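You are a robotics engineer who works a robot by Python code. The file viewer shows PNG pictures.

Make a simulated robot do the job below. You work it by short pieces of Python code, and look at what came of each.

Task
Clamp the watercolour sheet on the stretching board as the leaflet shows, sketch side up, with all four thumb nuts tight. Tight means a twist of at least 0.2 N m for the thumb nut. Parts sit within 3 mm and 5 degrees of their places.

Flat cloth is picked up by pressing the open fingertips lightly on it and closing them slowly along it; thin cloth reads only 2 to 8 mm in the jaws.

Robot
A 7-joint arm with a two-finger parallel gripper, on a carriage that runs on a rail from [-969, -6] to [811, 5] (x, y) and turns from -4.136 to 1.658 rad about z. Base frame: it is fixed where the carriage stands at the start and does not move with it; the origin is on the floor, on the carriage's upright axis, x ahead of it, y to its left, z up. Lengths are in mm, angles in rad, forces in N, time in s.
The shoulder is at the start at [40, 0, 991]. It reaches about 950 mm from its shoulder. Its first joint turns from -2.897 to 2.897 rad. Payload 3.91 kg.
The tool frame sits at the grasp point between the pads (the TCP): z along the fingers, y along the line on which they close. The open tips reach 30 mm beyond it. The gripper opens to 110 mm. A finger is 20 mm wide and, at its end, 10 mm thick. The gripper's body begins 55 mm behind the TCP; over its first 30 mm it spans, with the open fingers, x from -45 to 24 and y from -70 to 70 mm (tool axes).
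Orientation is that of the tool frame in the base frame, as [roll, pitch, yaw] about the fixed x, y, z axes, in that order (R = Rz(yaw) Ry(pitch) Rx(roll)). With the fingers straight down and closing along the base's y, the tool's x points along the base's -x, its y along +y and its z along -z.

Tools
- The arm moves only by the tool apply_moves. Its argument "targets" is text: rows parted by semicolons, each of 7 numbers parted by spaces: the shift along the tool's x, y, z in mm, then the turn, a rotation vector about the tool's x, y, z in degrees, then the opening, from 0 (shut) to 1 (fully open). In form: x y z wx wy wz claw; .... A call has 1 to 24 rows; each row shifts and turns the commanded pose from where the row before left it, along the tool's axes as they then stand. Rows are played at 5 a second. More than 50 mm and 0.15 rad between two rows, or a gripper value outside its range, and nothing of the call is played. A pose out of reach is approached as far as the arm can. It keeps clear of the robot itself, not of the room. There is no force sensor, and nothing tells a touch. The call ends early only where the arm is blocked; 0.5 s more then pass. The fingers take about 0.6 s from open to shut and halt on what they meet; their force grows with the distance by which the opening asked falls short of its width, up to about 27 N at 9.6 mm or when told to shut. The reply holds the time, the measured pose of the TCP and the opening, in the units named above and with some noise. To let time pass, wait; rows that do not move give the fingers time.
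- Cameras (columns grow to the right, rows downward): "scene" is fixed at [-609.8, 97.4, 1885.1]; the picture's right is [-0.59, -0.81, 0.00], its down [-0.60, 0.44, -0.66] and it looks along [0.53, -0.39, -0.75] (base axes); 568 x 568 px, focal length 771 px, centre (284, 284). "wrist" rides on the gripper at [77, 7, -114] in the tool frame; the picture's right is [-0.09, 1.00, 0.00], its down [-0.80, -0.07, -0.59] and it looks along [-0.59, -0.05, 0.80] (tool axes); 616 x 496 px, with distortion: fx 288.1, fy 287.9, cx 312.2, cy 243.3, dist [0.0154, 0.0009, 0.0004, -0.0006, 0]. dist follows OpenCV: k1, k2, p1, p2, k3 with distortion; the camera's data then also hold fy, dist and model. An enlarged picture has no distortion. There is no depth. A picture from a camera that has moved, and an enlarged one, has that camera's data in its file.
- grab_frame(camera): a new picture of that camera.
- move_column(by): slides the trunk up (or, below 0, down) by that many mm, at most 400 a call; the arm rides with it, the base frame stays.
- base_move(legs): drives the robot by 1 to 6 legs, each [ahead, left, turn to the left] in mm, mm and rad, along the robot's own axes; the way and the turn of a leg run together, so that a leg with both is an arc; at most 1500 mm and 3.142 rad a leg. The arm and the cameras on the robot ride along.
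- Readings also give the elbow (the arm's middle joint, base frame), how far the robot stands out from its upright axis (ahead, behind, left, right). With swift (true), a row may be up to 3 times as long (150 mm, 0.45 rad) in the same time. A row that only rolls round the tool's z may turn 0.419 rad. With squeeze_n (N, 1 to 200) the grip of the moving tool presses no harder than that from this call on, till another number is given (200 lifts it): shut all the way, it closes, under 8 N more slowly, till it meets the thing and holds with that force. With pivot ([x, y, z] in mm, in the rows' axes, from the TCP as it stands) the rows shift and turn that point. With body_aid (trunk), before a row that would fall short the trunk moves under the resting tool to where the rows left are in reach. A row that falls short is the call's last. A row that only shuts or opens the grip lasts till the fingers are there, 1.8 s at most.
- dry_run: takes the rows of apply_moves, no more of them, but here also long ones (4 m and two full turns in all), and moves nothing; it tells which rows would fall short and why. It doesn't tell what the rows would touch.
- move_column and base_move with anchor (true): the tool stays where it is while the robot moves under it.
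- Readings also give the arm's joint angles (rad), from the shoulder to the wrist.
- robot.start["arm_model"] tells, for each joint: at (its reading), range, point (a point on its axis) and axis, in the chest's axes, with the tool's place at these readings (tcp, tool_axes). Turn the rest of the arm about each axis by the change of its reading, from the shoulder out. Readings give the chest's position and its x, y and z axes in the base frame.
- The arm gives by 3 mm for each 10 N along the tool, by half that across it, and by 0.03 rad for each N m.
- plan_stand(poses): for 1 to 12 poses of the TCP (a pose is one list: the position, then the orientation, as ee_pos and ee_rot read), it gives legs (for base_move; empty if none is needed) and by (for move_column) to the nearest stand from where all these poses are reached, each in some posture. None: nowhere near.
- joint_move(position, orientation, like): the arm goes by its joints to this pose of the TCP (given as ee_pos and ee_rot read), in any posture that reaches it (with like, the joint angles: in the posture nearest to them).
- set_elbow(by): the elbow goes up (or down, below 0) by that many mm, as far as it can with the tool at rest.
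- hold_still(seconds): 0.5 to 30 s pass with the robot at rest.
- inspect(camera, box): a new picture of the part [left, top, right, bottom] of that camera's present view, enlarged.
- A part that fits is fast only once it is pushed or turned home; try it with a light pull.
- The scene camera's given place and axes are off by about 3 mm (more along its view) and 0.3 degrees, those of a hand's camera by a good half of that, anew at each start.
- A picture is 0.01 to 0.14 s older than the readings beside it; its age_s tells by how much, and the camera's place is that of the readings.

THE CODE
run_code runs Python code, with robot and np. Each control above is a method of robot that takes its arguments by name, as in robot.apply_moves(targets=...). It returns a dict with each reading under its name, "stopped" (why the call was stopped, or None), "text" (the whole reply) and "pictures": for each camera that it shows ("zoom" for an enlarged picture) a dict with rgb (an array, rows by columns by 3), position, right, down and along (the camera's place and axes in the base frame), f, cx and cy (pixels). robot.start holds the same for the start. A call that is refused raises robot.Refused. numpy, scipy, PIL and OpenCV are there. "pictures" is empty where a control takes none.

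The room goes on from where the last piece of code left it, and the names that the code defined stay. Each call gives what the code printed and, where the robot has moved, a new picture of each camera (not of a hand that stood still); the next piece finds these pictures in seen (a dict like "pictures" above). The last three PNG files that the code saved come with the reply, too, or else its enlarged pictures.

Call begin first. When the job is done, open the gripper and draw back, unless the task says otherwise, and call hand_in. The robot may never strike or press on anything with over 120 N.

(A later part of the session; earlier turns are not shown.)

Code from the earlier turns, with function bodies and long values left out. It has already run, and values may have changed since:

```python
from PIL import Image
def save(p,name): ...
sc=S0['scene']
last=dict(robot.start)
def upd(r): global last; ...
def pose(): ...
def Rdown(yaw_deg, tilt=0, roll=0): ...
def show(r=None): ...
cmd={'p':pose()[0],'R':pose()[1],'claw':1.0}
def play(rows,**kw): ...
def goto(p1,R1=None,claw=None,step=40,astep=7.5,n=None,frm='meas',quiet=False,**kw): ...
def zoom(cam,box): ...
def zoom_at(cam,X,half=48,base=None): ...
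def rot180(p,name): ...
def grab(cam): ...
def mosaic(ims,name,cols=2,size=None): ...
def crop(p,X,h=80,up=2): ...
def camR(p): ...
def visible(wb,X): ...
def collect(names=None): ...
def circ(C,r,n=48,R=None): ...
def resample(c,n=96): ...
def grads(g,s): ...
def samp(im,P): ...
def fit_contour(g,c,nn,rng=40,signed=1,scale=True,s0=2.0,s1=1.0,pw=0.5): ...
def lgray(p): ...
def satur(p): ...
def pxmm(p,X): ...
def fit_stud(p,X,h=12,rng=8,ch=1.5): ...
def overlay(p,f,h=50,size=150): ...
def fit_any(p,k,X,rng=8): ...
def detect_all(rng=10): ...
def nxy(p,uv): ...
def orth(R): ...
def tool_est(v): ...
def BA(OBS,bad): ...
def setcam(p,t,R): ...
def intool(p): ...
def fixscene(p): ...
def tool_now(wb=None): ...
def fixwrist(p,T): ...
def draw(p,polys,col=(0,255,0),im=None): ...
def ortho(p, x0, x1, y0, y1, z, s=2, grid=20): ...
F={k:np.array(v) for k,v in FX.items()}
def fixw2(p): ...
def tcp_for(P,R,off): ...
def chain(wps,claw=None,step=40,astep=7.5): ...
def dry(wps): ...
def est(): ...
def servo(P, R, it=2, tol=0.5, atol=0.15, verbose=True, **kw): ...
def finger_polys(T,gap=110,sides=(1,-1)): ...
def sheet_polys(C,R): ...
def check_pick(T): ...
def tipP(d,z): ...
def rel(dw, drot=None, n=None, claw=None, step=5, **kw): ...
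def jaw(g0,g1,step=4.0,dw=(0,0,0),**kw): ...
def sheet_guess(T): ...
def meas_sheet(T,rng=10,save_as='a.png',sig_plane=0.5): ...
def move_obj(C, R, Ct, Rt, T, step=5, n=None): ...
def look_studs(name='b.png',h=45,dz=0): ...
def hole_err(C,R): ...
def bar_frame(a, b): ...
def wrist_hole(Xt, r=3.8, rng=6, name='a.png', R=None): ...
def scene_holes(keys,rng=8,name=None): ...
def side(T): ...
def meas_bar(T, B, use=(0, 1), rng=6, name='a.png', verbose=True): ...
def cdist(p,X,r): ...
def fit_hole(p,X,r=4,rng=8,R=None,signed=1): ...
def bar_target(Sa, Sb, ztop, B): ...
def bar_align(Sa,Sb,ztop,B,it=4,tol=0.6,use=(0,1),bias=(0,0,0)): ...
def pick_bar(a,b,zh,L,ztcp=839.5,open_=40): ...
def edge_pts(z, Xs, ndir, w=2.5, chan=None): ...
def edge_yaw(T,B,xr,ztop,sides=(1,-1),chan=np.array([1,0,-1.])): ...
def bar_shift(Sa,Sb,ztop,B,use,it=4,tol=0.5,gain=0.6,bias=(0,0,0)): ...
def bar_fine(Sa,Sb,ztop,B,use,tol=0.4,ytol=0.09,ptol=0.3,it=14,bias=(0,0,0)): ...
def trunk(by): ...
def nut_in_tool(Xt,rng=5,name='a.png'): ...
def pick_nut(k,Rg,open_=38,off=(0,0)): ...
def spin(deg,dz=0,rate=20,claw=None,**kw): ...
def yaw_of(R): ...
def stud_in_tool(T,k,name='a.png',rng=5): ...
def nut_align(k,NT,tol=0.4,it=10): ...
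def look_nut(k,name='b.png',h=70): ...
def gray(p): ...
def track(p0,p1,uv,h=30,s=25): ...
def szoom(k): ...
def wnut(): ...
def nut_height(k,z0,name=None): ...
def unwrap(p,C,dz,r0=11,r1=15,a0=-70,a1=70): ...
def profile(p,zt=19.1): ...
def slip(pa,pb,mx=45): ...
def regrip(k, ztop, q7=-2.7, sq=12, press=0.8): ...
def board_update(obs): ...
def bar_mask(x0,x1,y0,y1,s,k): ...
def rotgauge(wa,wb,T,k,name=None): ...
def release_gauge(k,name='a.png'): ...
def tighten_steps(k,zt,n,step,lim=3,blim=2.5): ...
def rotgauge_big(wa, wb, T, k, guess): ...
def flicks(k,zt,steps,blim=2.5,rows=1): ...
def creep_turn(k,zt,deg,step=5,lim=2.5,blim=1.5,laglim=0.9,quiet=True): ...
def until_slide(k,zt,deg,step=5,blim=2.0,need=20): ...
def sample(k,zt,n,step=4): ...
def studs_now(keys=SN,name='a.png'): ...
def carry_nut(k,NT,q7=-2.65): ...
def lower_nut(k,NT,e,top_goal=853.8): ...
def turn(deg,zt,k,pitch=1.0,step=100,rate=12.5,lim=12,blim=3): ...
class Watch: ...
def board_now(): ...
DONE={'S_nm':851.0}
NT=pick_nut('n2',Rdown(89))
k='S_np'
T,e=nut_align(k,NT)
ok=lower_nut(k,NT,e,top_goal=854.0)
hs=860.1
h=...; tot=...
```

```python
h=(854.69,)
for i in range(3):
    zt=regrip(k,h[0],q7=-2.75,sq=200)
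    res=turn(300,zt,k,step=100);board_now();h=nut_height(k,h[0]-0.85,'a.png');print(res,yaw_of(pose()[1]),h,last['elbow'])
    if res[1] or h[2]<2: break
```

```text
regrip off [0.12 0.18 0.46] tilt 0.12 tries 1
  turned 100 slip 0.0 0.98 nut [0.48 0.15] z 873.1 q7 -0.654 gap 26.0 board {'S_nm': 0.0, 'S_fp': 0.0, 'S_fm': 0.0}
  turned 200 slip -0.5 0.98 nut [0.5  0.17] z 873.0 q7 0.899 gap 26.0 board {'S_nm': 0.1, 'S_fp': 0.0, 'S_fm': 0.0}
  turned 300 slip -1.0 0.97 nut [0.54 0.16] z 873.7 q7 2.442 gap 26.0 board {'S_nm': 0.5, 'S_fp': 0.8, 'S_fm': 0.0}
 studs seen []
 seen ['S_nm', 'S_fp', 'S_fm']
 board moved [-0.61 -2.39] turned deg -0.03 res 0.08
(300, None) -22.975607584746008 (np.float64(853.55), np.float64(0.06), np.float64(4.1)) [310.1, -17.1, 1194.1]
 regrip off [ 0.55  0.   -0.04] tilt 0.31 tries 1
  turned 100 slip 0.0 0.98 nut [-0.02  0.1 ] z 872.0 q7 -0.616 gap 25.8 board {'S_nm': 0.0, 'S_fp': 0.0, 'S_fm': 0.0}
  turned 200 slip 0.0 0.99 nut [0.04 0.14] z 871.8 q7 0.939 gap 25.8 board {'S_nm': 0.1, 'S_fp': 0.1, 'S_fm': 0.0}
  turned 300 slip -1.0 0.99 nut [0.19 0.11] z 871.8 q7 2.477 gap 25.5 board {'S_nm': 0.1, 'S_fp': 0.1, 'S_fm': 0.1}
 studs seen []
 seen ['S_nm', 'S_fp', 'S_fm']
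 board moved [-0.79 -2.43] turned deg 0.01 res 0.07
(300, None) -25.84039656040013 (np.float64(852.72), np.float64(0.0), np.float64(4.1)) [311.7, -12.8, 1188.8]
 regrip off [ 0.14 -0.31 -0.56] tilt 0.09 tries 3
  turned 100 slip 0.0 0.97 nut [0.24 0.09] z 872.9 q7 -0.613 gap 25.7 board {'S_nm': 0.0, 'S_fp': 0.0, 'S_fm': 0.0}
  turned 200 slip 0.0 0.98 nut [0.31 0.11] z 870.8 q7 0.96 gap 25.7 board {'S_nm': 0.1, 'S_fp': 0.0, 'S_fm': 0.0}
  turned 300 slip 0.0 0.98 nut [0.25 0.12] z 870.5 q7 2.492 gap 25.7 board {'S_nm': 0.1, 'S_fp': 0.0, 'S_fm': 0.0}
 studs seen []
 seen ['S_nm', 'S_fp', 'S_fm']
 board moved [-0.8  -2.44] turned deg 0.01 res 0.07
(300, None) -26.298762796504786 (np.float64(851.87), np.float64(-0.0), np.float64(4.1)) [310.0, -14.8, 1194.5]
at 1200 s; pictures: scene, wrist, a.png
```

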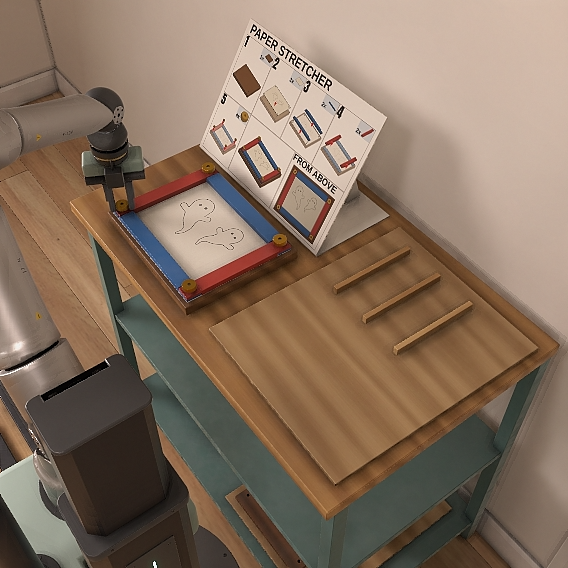

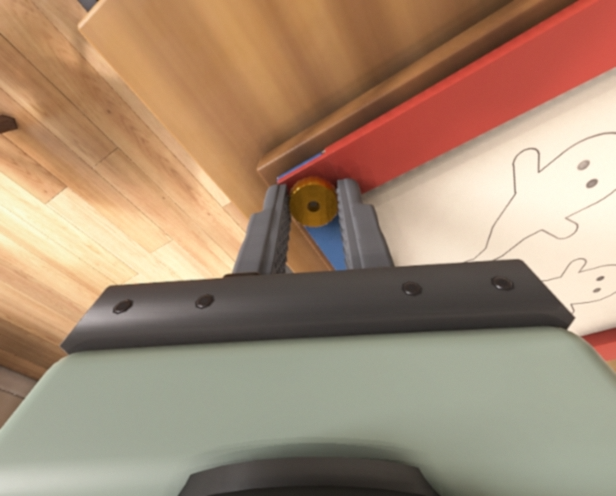

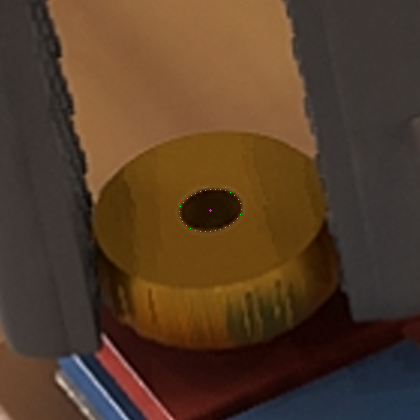

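```python
zt=regrip(k,h[0],q7=-2.75,sq=200)
res=turn(275,zt,k,step=25);print(res,yaw_of(pose()[1]))
zt=regrip(k,851.1,q7=-2.6,sq=200);print(yaw_of(pose()[1]))
why=until_slide(k,zt,260,step=5,need=30);print(yaw_of(pose()[1]))
if why=='slides':
    zt=regrip(k,850.9,q7=-1.7,sq=200);print(yaw_of(pose()[1]))
    r=sample(k,zt,11)
```

```text
regrip off [-0.39  0.13 -0.53] tilt 0.09 tries 1
  turned 25 slip 0.0 0.96 nut [-0.99  0.12] z 872.5 q7 -1.784 gap 25.7 board {'S_nm': 0.0, 'S_fp': 0.0, 'S_fm': 0.0}
  turned 50 slip 0.0 0.95 nut [-0.99  0.13] z 871.7 q7 -1.389 gap 25.7 board {'S_nm': 0.0, 'S_fp': 0.0, 'S_fm': 0.0}
  turned 75 slip -0.25 0.97 nut [-0.97  0.1 ] z 871.6 q7 -1.004 gap 25.7 board {'S_nm': 0.0, 'S_fp': 0.0, 'S_fm': 0.0}
  turned 100 slip -0.5 0.96 nut [-0.94  0.1 ] z 870.1 q7 -0.611 gap 25.6 board {'S_nm': 0.0, 'S_fp': 0.0, 'S_fm': 0.0}
  turned 125 slip -0.75 0.96 nut [-0.9   0.08] z 870.0 q7 -0.213 gap 25.6 board {'S_nm': 0.0, 'S_fp': 0.0, 'S_fm': 0.0}
  turned 150 slip -0.75 0.96 nut [-0.85  0.09] z 871.3 q7 0.176 gap 25.6 board {'S_nm': 0.0, 'S_fp': 0.0, 'S_fm': 0.0}
  turned 175 slip -1.0 0.96 nut [-0.86  0.1 ] z 871.3 q7 0.567 gap 25.6 board {'S_nm': 0.1, 'S_fp': 0.0, 'S_fm': 0.0}
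  turned 200 slip -1.0 0.96 nut [-0.82  0.11] z 871.3 q7 0.944 gap 25.6 board {'S_nm': 0.1, 'S_fp': 0.0, 'S_fm': 0.0}
  turned 225 slip -1.0 0.96 nut [-0.85  0.11] z 871.3 q7 1.333 gap 25.6 board {'S_nm': 0.1, 'S_fp': 0.0, 'S_fm': 0.0}
  turned 250 slip -1.25 0.95 nut [-0.89  0.11] z 870.9 q7 1.714 gap 25.6 board {'S_nm': 0.1, 'S_fp': 0.0, 'S_fm': 0.0}
  turned 275 slip -1.25 0.91 nut [-0.87  0.12] z 870.8 q7 2.096 gap 25.6 board {'S_nm': 0.1, 'S_fp': 0.1, 'S_fm': 0.0}
(275, None) -0.5156620156177408
 regrip off [-0.04  0.35  0.86] tilt 0.21 tries 2
-91.55865566190556
5: nut 5.0 (m0.99) x-0.3 g25.5 lag0.4 b0.0
10: nut 5.0 (m0.99) x-0.3 g25.5 lag0.0 b0.0
15: nut 4.8 (m0.99) x-0.3 g25.5 lag0.4 b0.0
20: nut 2.8 (m0.97) x0.1 g25.8 lag0.1 b0.0
25: nut 1.2 (m0.96) x0.9 g25.9 lag0.3 b0.0
30: nut 0.2 (m0.93) x0.7 g25.9 lag0.3 b0.0
35: nut 0.0 (m0.94) x0.8 g25.5 lag0.2 b0.4
40: nut -0.2 (m0.93) x0.3 g25.5 lag0.2 b0.4
45: nut 1.2 (m0.94) x0.3 g25.5 lag0.3 b0.4
50: nut 4.5 (m0.98) x0.2 g25.5 lag0.3 b0.4
55: nut 4.8 (m0.99) x0.3 g25.5 lag0.0 b0.4
60: nut 5.0 (m0.98) x0.3 g25.5 lag0.3 b0.4
65: nut 4.8 (m0.99) x0.3 g25.5 lag0.2 b0.4
70: nut 4.5 (m0.98) x0.4 g25.5 lag0.3 b0.4
75: nut 4.8 (m0.97) x0.3 g25.5 lag0.2 b0.4
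80: nut 4.5 (m1.00) x0.4 g25.5 lag0.1 b0.4
85: nut 4.5 (m1.00) x0.4 g25.4 lag0.4 b0.4
90: nut 3.2 (m1.00) x0.2 g25.6 lag0.3 b0.4
95: nut 1.0 (m0.99) x0.8 g25.6 lag0.5 b0.4
100: nut 0.2 (m0.98) x0.6 g26.1 lag0.3 b0.4
105: nut -0.2 (m0.99) x1.0 g25.8 lag0.1 b0.4
110: nut 0.0 (m0.99) x1.4 g25.7 lag0.0 b0.4
115: nut 0.5 (m0.99) x1.7 g25.2 lag0.4 b0.4
120: nut 0.5 (m0.99) x1.7 g25.5 lag0.1 b0.4
 -> slides nut turned 62.5 q7 -0.202
148.51066049790938
 regrip off [ 0.04 -0.07  0.13] tilt 0.23 tries 0
-125.59234869267647
  yaw -129.4 nut turned 0.8 gap 25.6->26.0 x 0.6 twist 0.28 Nm side 0.1 mm cc 1.000
  yaw -133.2 nut turned 1.2 gap 26.0->25.8 x 0.6 twist 0.29 Nm side 0.0 mm cc 0.999
  yaw -137.3 nut turned 0.0 gap 26.0->25.8 x 0.5 twist 0.26 Nm side 1.2 mm cc 0.999
  yaw -141.7 nut turned 0.0 gap 25.9->25.8 x 0.1 twist 0.01 Nm side 0.6 mm cc 0.999
  yaw -145.4 nut turned 0.2 gap 25.6->25.5 x 0.5 twist 0.15 Nm side 0.0 mm cc 1.000
  yaw -149.6 nut turned 0.5 gap 25.7->25.6 x 0.7 twist 0.01 Nm side 0.0 mm cc 1.000
  yaw -153.4 nut turned 1.0 gap 25.4->25.0 x 0.5 twist 0.02 Nm side 0.9 mm cc 1.000
  yaw -157.3 nut turned 0.8 gap 25.6->25.8 x 0.4 twist 0.37 Nm side 0.0 mm cc 1.000
  yaw -161.5 nut turned 0.8 gap 25.7->25.5 x -0.0 twist -0.00 Nm side 0.9 mm cc 1.000
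  yaw -165.4 nut turned 0.5 gap 25.9->26.1 x 0.4 twist 0.29 Nm side 0.0 mm cc 1.000
  yaw -169.5 nut turned 0.5 gap 25.9->26.0 x 0.2 twist -0.01 Nm side 0.4 mm cc 1.000
at 1305 s; pictures: scene, wrist, a.png
```

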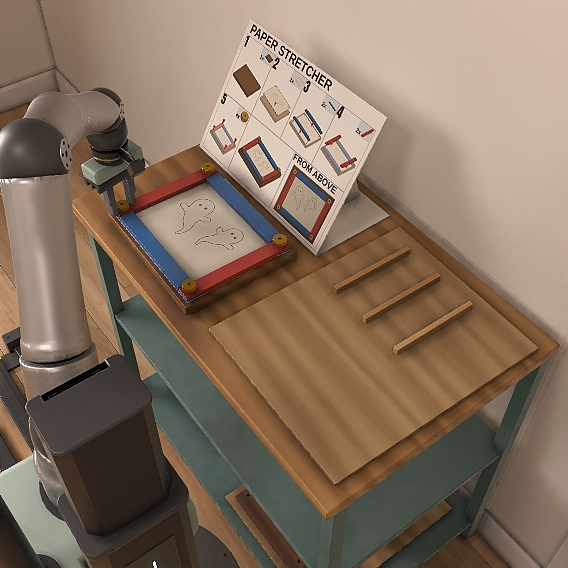

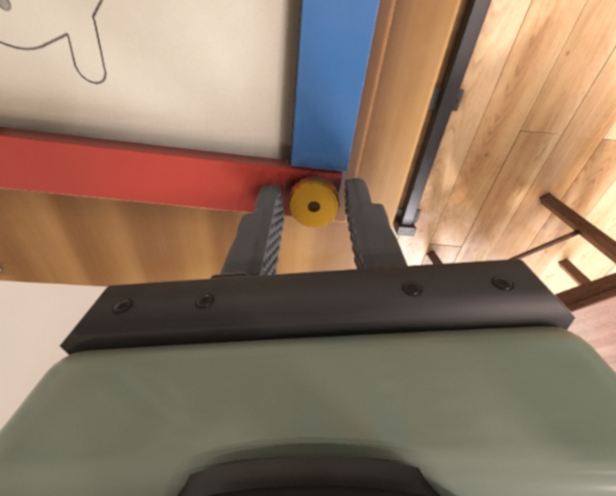

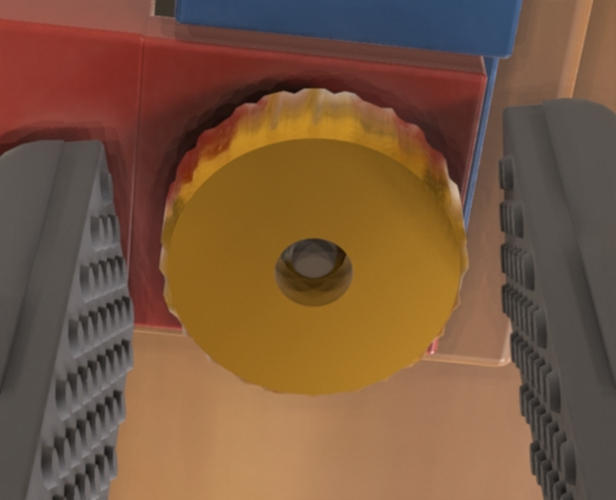

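```python
DONE['S_np']=850.85
def recheck(k,yaw,deg=75):
    T=est()
    if np.linalg.norm(T[0][:2]-F[k][:2])>10:
        cmd.update(p=T[0],R=T[1]);goto([T[0][0],T[0][1],915],step=10,frm='cmd',quiet=True)
        spin(np.degrees(0-last['joint angles'][6]),rate=20)
        goto([F[k][0],F[k][1],915],step=25,frm='cmd',quiet=True);board_now()
        T=est();T=servo([F[k][0],F[k][1],DONE[k]+19.1+16],Rdown(yaw_of(T[1])),it=2,step=8,tol=1.2,atol=0.5,verbose=False)
        X,f=nut_in_tool(T[1].T@(np.r_[F[k][:2],DONE[k]]-T[0]),name=None);print(k,'nut in tool',X.round(1))
        assert np.abs(X[:2]).max()<2.5
        rel([0,0,DONE[k]+19.1-T[0][2]],step=4)
    y=yaw_of(pose()[1]);q=last['joint angles'][6];c=[q+np.radians(y-yaw+360*j) for j in (-1,0,1)];c=[a for a in c if -2.8<a<1.3]
    zt=regrip(k,DONE[k],q7=c[0] if c else 0.5,sq=200);print(k,'yaw',yaw_of(pose()[1]))
    why=until_slide(k,zt,deg+60,step=5,need=deg);release_gauge(k)
recheck('S_np',-100)
recheck('S_nm',30)
```

```text
regrip off [-0.35  0.38 -0.08] tilt 0.11 tries 0
S_np yaw -99.98113525032866
5: nut 0.5 (m0.96) x-0.8 g25.9 lag0.2 b0.0
10: nut 0.0 (m0.94) x-0.4 g25.9 lag-0.0 b0.0
15: nut 0.0 (m0.95) x-1.3 g25.8 lag0.0 b0.0
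20: nut -0.2 (m0.94) x-0.7 g25.7 lag-0.1 b0.0
25: nut 0.8 (m0.94) x-0.9 g25.7 lag0.1 b0.0
30: nut 0.5 (m0.91) x-0.8 g25.5 lag-0.0 b0.0
35: nut 0.8 (m0.96) x-0.5 g25.9 lag0.3 b0.0
40: nut 0.0 (m0.89) x-1.0 g26.1 lag0.1 b0.0
45: nut 0.0 (m0.90) x-0.6 g25.8 lag0.2 b0.0
50: nut -0.2 (m0.96) x-0.8 g25.5 lag-0.0 b0.0
55: nut 0.2 (m0.97) x-0.2 g25.5 lag-0.0 b0.0
60: nut 0.8 (m0.97) x-0.2 g25.4 lag0.3 b0.0
65: nut 0.5 (m0.97) x-1.1 g25.9 lag0.0 b0.0
70: nut 0.2 (m0.98) x-0.1 g25.8 lag-0.1 b0.0
75: nut 0.2 (m0.99) x-0.4 g25.8 lag-0.1 b0.0
 -> slides nut turned 4.0 q7 -0.777
 spring-back 0.010 deg -> 0.01 N m shift [-0.03 -0.01] cc 1.000 | readings: yaw -3.055 -3.055 q7 -0.777 -0.777
 studs seen []
 seen ['S_nm', 'S_fp', 'S_fm', 'S_np']
 board moved [-0.72 -2.27] turned deg 0.02 res 0.2
S_nm nut in tool [ 0.2  0.  34.5]
 regrip off [ 0.24  0.02 -0.17] tilt 0.26 tries 1
S_nm yaw 89.03764136332994
5: nut 0.5 (m0.98) x0.1 g25.4 lag0.3 b0.0
10: nut 0.8 (m0.98) x-0.0 g25.6 lag0.3 b0.0
15: nut 0.2 (m0.98) x-0.1 g25.5 lag0.1 b0.0
20: nut 0.0 (m0.99) x0.4 g25.6 lag-0.2 b0.1
25: nut 0.0 (m0.97) x0.4 g26.0 lag-0.0 b0.0
30: nut 0.0 (m0.99) x0.0 g25.6 lag-0.1 b0.0
35: nut 0.2 (m0.98) x0.1 g25.4 lag0.2 b0.0
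40: nut 0.5 (m0.98) x0.1 g25.5 lag-0.0 b0.2
45: nut 0.5 (m0.99) x-0.1 g25.9 lag0.0 b0.0
50: nut 0.5 (m0.99) x-0.2 g26.0 lag0.2 b0.0
55: nut -0.5 (m0.99) x0.8 g26.0 lag-0.1 b0.0
60: nut 0.0 (m0.99) x1.4 g25.5 lag-0.2 b0.1
65: nut 0.2 (m0.99) x1.2 g25.5 lag0.2 b0.0
70: nut 0.5 (m0.98) x1.1 g25.5 lag0.2 b0.0
75: nut 0.5 (m0.98) x1.3 g25.9 lag0.2 b0.0
 -> slides nut turned 4.0 q7 1.751
 spring-back -0.527 deg -> 0.31 N m shift [-0.05  0.  ] cc 1.000 | readings: yaw 0.247 0.239 q7 1.751 1.761
at 1363 s; pictures: scene, wrist, a.png
```

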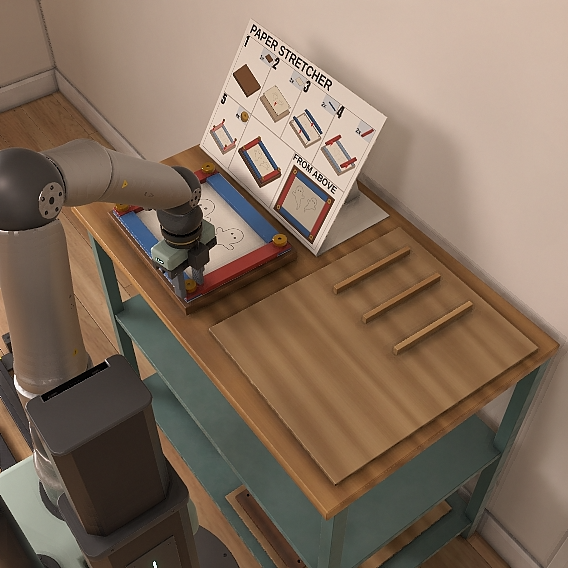

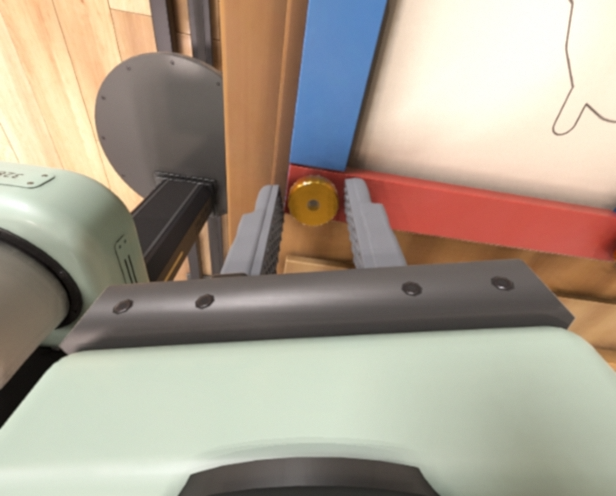

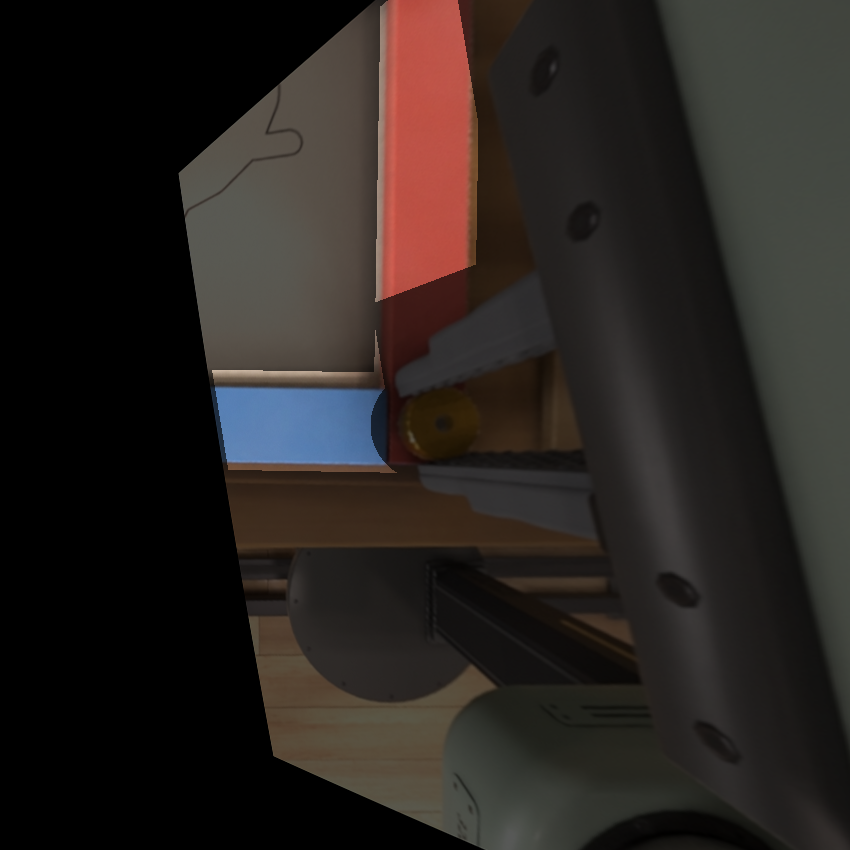

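```python
recheck('S_fp',175)
recheck('S_fm',85)
```

```text
studs seen []
 seen ['S_nm', 'S_fp', 'S_fm', 'S_np']
 board moved [-0.75 -2.26] turned deg 0.03 res 0.23
S_fp nut in tool [ 0.1 -0.  34.1]
 regrip off [-0.07 -0.04 -0.36] tilt 0.08 tries 1
S_fp yaw 174.75212751490108
5: nut 1.2 (m0.98) x0.2 g25.7 lag0.4 b0.0
10: nut 0.5 (m0.98) x0.3 g25.8 lag0.6 b0.0
15: nut 0.2 (m0.98) x-0.5 g25.9 lag0.4 b0.0
20: nut 0.2 (m0.98) x0.2 g25.9 lag0.6 b0.0
25: nut -0.8 (m0.98) x-0.1 g25.6 lag0.1 b0.0
30: nut 0.5 (m0.99) x0.0 g25.2 lag0.5 b0.0
35: nut 0.5 (m0.99) x0.2 g25.2 lag0.4 b0.0
40: nut 0.5 (m0.99) x-0.3 g25.6 lag0.3 b0.0
45: nut 0.8 (m0.98) x-0.2 g25.9 lag0.5 b0.0
50: nut 0.0 (m0.98) x-0.2 g25.8 lag0.4 b0.0
55: nut 0.0 (m0.98) x-0.4 g25.7 lag0.5 b0.0
60: nut -0.5 (m0.98) x-0.7 g25.7 lag0.3 b0.0
65: nut 0.5 (m0.97) x-0.7 g25.7 lag0.5 b0.0
70: nut 0.5 (m0.98) x-0.7 g25.5 lag0.4 b0.0
75: nut 0.8 (m0.98) x-0.1 g25.7 lag0.5 b0.0
 -> slides nut turned 5.0 q7 0.318
 spring-back -0.511 deg -> 0.30 N m shift [ 0.01 -0.01] cc 1.000 | readings: yaw 1.75 1.741 q7 0.318 0.326
 studs seen []
 seen ['S_nm', 'S_fp', 'S_fm', 'S_np']
 board moved [-0.74 -2.24] turned deg 0.03 res 0.21
S_fm nut in tool [-1.3 -0.1 35.3]
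 regrip off [-0.24 -0.24 -0.08] tilt 0.15 tries 2
S_fm yaw 85.2561199154665
5: nut 0.8 (m0.98) x0.4 g25.8 lag0.3 b0.0
10: nut -0.5 (m0.98) x0.8 g25.7 lag-0.0 b0.0
15: nut 0.0 (m0.98) x1.3 g25.4 lag-0.1 b0.0
20: nut 0.2 (m0.98) x0.3 g25.2 lag-0.1 b0.0
25: nut 0.8 (m0.98) x0.2 g25.6 lag-0.1 b0.0
30: nut 0.8 (m0.98) x0.9 g26.1 lag0.2 b0.0
35: nut 0.0 (m0.98) x0.3 g25.9 lag-0.1 b0.0
40: nut 0.2 (m0.97) x-0.4 g25.9 lag-0.0 b0.0
45: nut 0.0 (m0.99) x-0.3 g25.6 lag0.1 b0.0
50: nut 0.0 (m0.99) x-0.1 g25.3 lag0.1 b0.0
55: nut 0.8 (m0.99) x-0.1 g25.3 lag0.2 b0.0
60: nut 0.5 (m0.99) x-0.4 g25.8 lag0.2 b0.0
65: nut 0.2 (m0.99) x-1.0 g25.7 lag-0.0 b0.0
70: nut 0.5 (m0.99) x-1.0 g26.0 lag0.2 b0.0
75: nut -0.2 (m0.99) x-1.1 g25.9 lag0.2 b0.0
 -> slides nut turned 4.0 q7 1.223
 spring-back -0.260 deg -> 0.15 N m shift [-0.06  0.02] cc 1.000 | readings: yaw 0.181 0.178 q7 1.223 1.227
at 1431 s; pictures: scene, wrist, a.png
```

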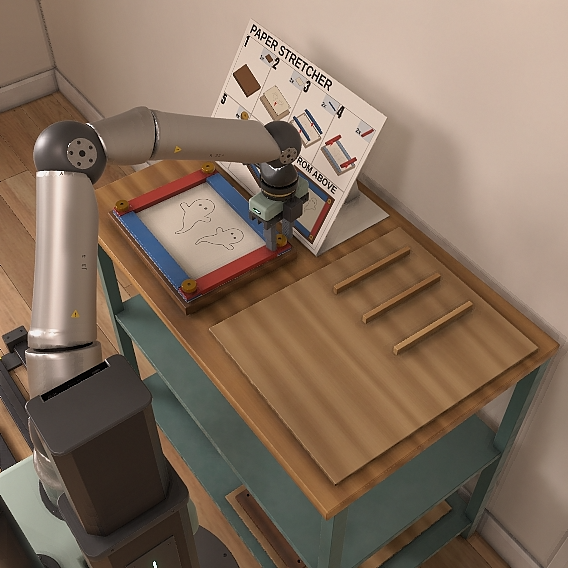

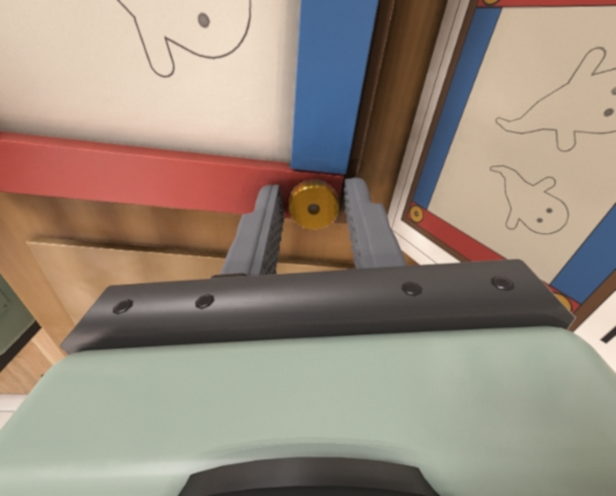

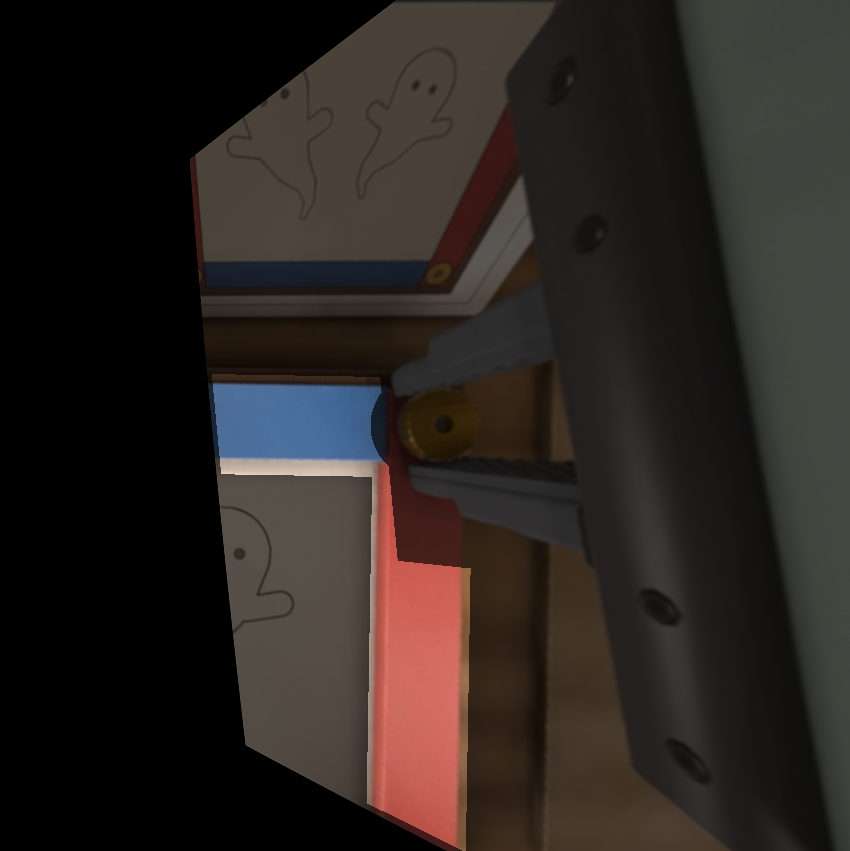

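```python
T=est();cmd.update(p=T[0],R=T[1]);goto([T[0][0],T[0][1],930],step=10,frm='cmd',quiet=True)
goto([355,-420,1080],Rdown(90,12),step=30,frm='cmd',claw=1.0)
T=est();w=fixwrist(grab('wrist'),T)
Image.fromarray(ortho(w,170,540,-560,-260,837.3,2.2,0)).save('a.png')
board_now()
via=[([357,-320,960],Rdown(89,-55)),([357,-300,895],Rdown(89,-55))];print(dry(via))
for P,Rr in via: goto(P,Rr,step=20,frm='cmd')
T=est();wb=fixwrist(grab('wrist'),T)
ims=[np.asarray(zoom_at('wrist',np.r_[F[kk][:2],838],41,wb)['rgb'])[::-1,::-1] for kk in ('S_np','S_nm','S_fp','S_fm')]
mosaic(ims,'b.png',2)
```

```text
t 1435.6 pos [ 353.5 -418.1 1079.9] err [-1.5  1.9 -0.1] aerr [ 0.032  0.089 -0.027] gap 109.8 q [0.524, 0.529, -0.763, 1.152, 0.431, 1.784, 0.374]
 studs seen []
 seen ['S_nm', 'S_fp', 'S_fm', 'S_np']
 board moved [-0.69 -2.23] turned deg 0.04 res 0.19
every row is in reach
t 1438.3 pos [ 356.7 -319.4  957.6] err [-0.3  0.6 -2.4] aerr [-0.122 -0.181  0.186] gap 109.8 q [-0.581, 0.173, -1.098, 2.26, -1.241, 0.721, 2.07]
t 1439.4 pos [ 355.4 -298.1  892.1] err [-1.6  1.9 -2.9] aerr [-0.121 -0.116  0.092] gap 109.8 q [-0.552, 0.37, -1.052, 2.353, -1.309, 0.567, 2.325]
at 1440 s; pictures: scene, wrist, a.png, b.png
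```

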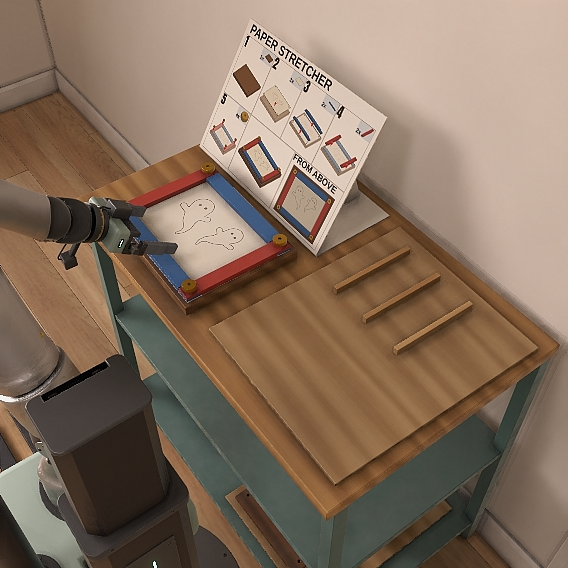

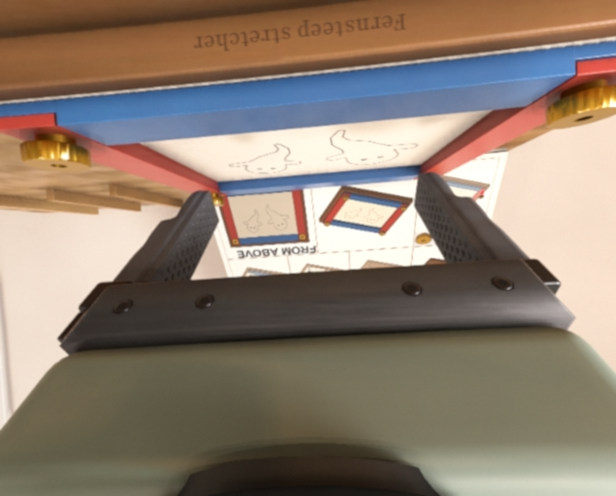

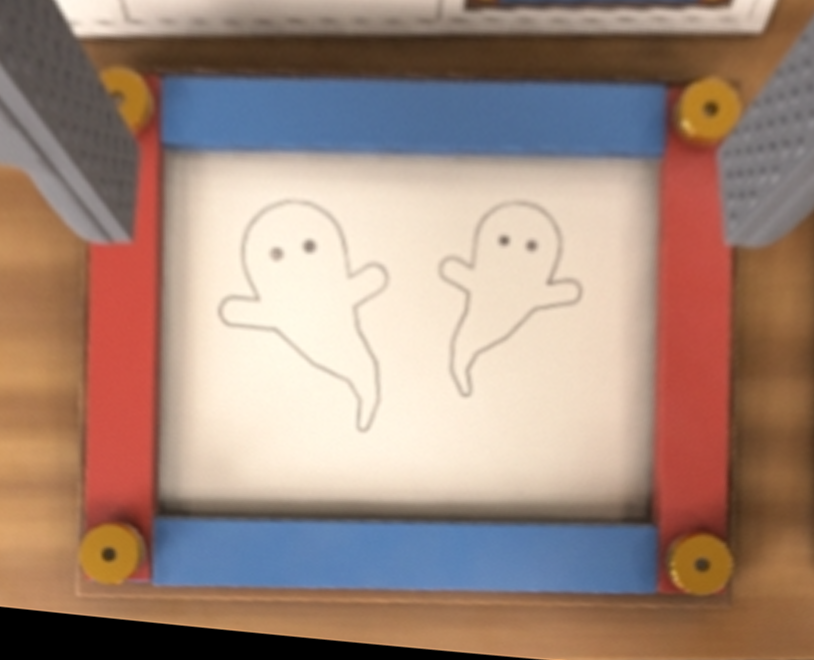

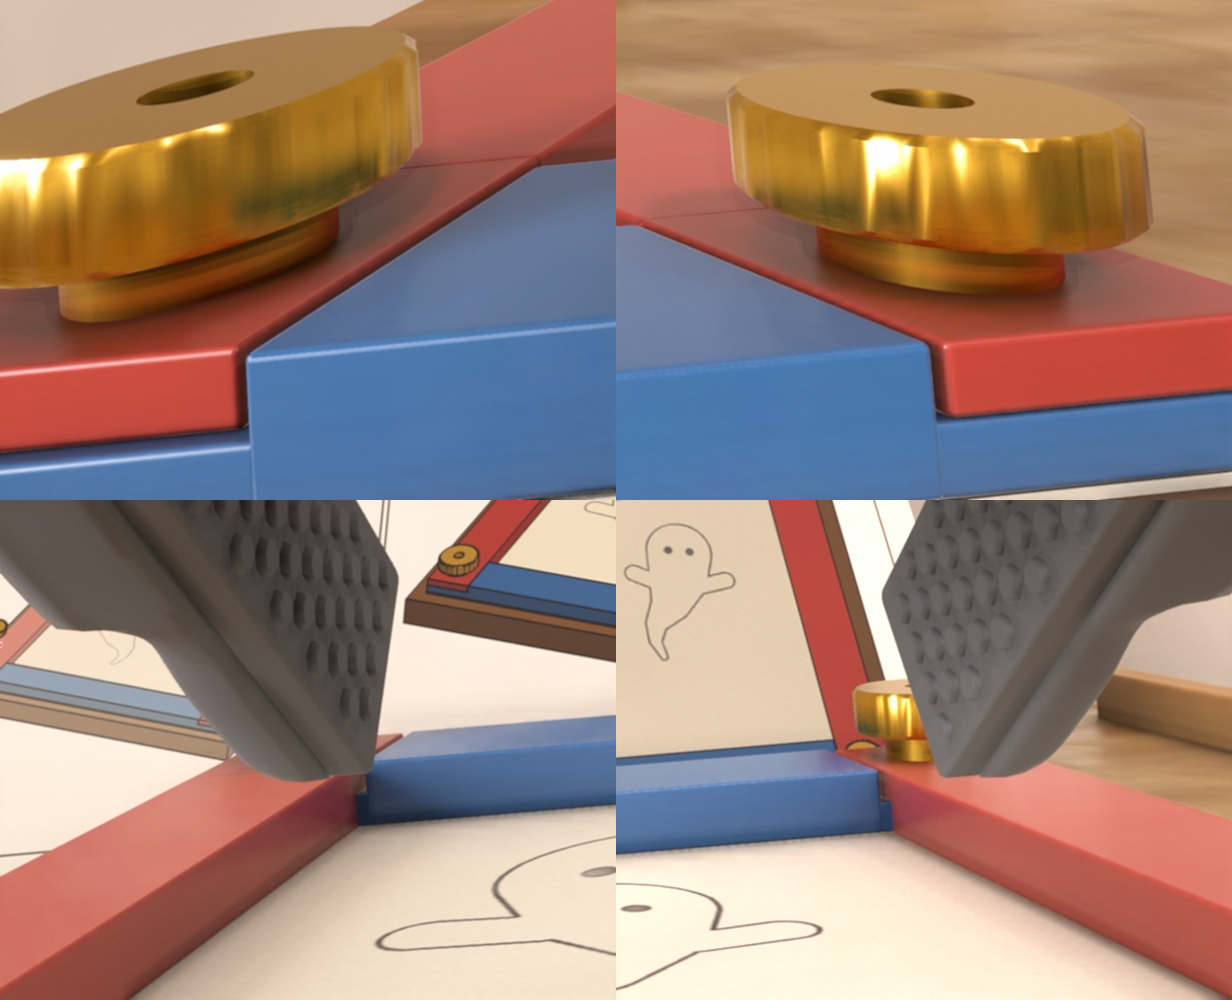

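```python
via=[([357,-300,980],Rdown(89,-55)),([420,-200,1090],Rdown(89,0))];print(dry(via))
for P,Rr in via: goto(P,Rr,step=25,frm='cmd')
upd(robot.hold_still(seconds=2));board_now()
now=grab('scene')
for n,uv in dict(leaflet_top=(262,36),leaflet_foot=(312,240),tray_near=(337,478),tray_far=(532,346),table=(329,510)).items(): print(n,track(sc,now,uv,h=10,s=8))
save(zoom('scene',[90,140,320,330]),'a.png');show()
```

```text
every row is in reach
t 1441.2 pos [ 357.8 -297.9  980.6] err [0.8 2.1 0.6] aerr [ 0.168 -0.022  0.065] gap 109.8 q [-0.667, 0.051, -1.079, 2.253, -1.232, 0.881, 2.039]
t 1443.2 pos [ 419.4 -201.3 1090.3] err [-0.6 -1.3  0.3] aerr [-0.174 -0.146  0.21 ] gap 109.8 q [-0.536, 0.166, -1.157, 1.613, 0.154, 1.459, 0.951]
 studs seen []
 seen ['S_nm', 'S_fp', 'S_fm', 'S_np']
 board moved [-0.68 -2.24] turned deg 0.04 res 0.18
leaflet_top (array([-0.003, -0.004]), np.float32(0.999925))
leaflet_foot (array([-0.033,  0.026]), np.float32(0.9959283))
tray_near (array([-0.366, -0.06 ]), np.float32(0.8145687))
tray_far (array([-0.065, -0.021]), np.float32(0.99782795))
table (array([ 0.059, -0.237]), np.float32(0.95918787))
t 1445.2 pos [419.5, -201.3, 1089.8] rot [3.139, 0.005, 1.557] gap 109.8 q [-0.536, 0.166, -1.157, 1.614, 0.152, 1.457, 0.953] stop None
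at 1445 s; pictures: scene, wrist, a.png
```

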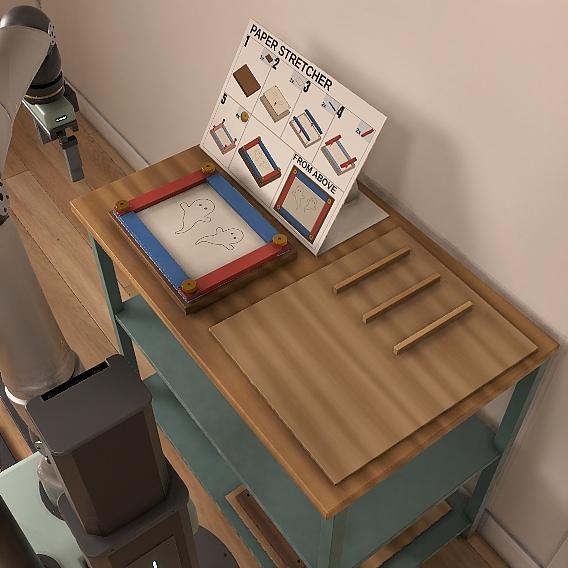

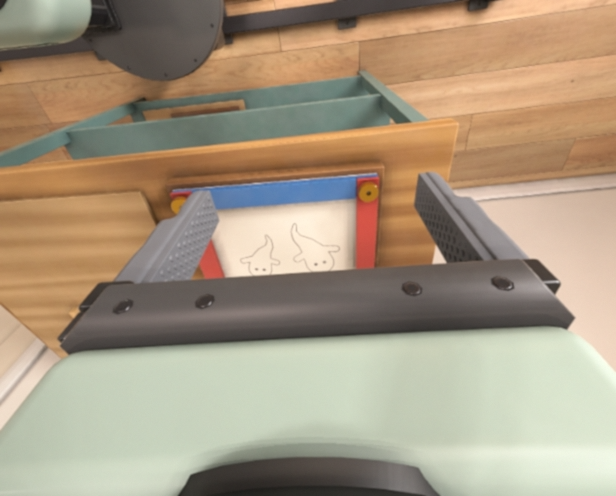

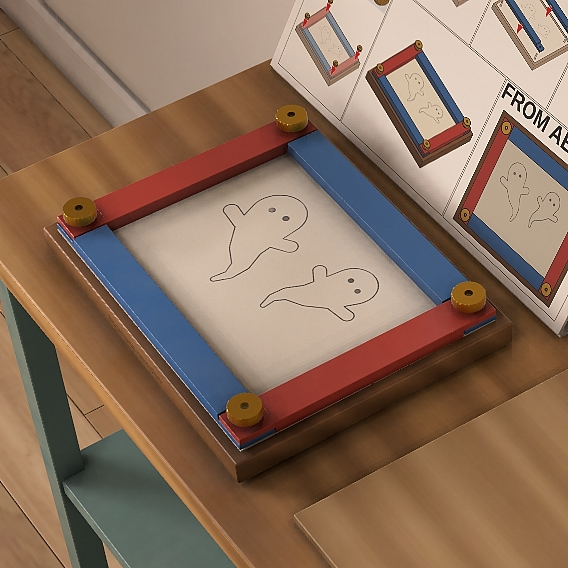

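Request:
hand_in()

```text
Handed in.
```

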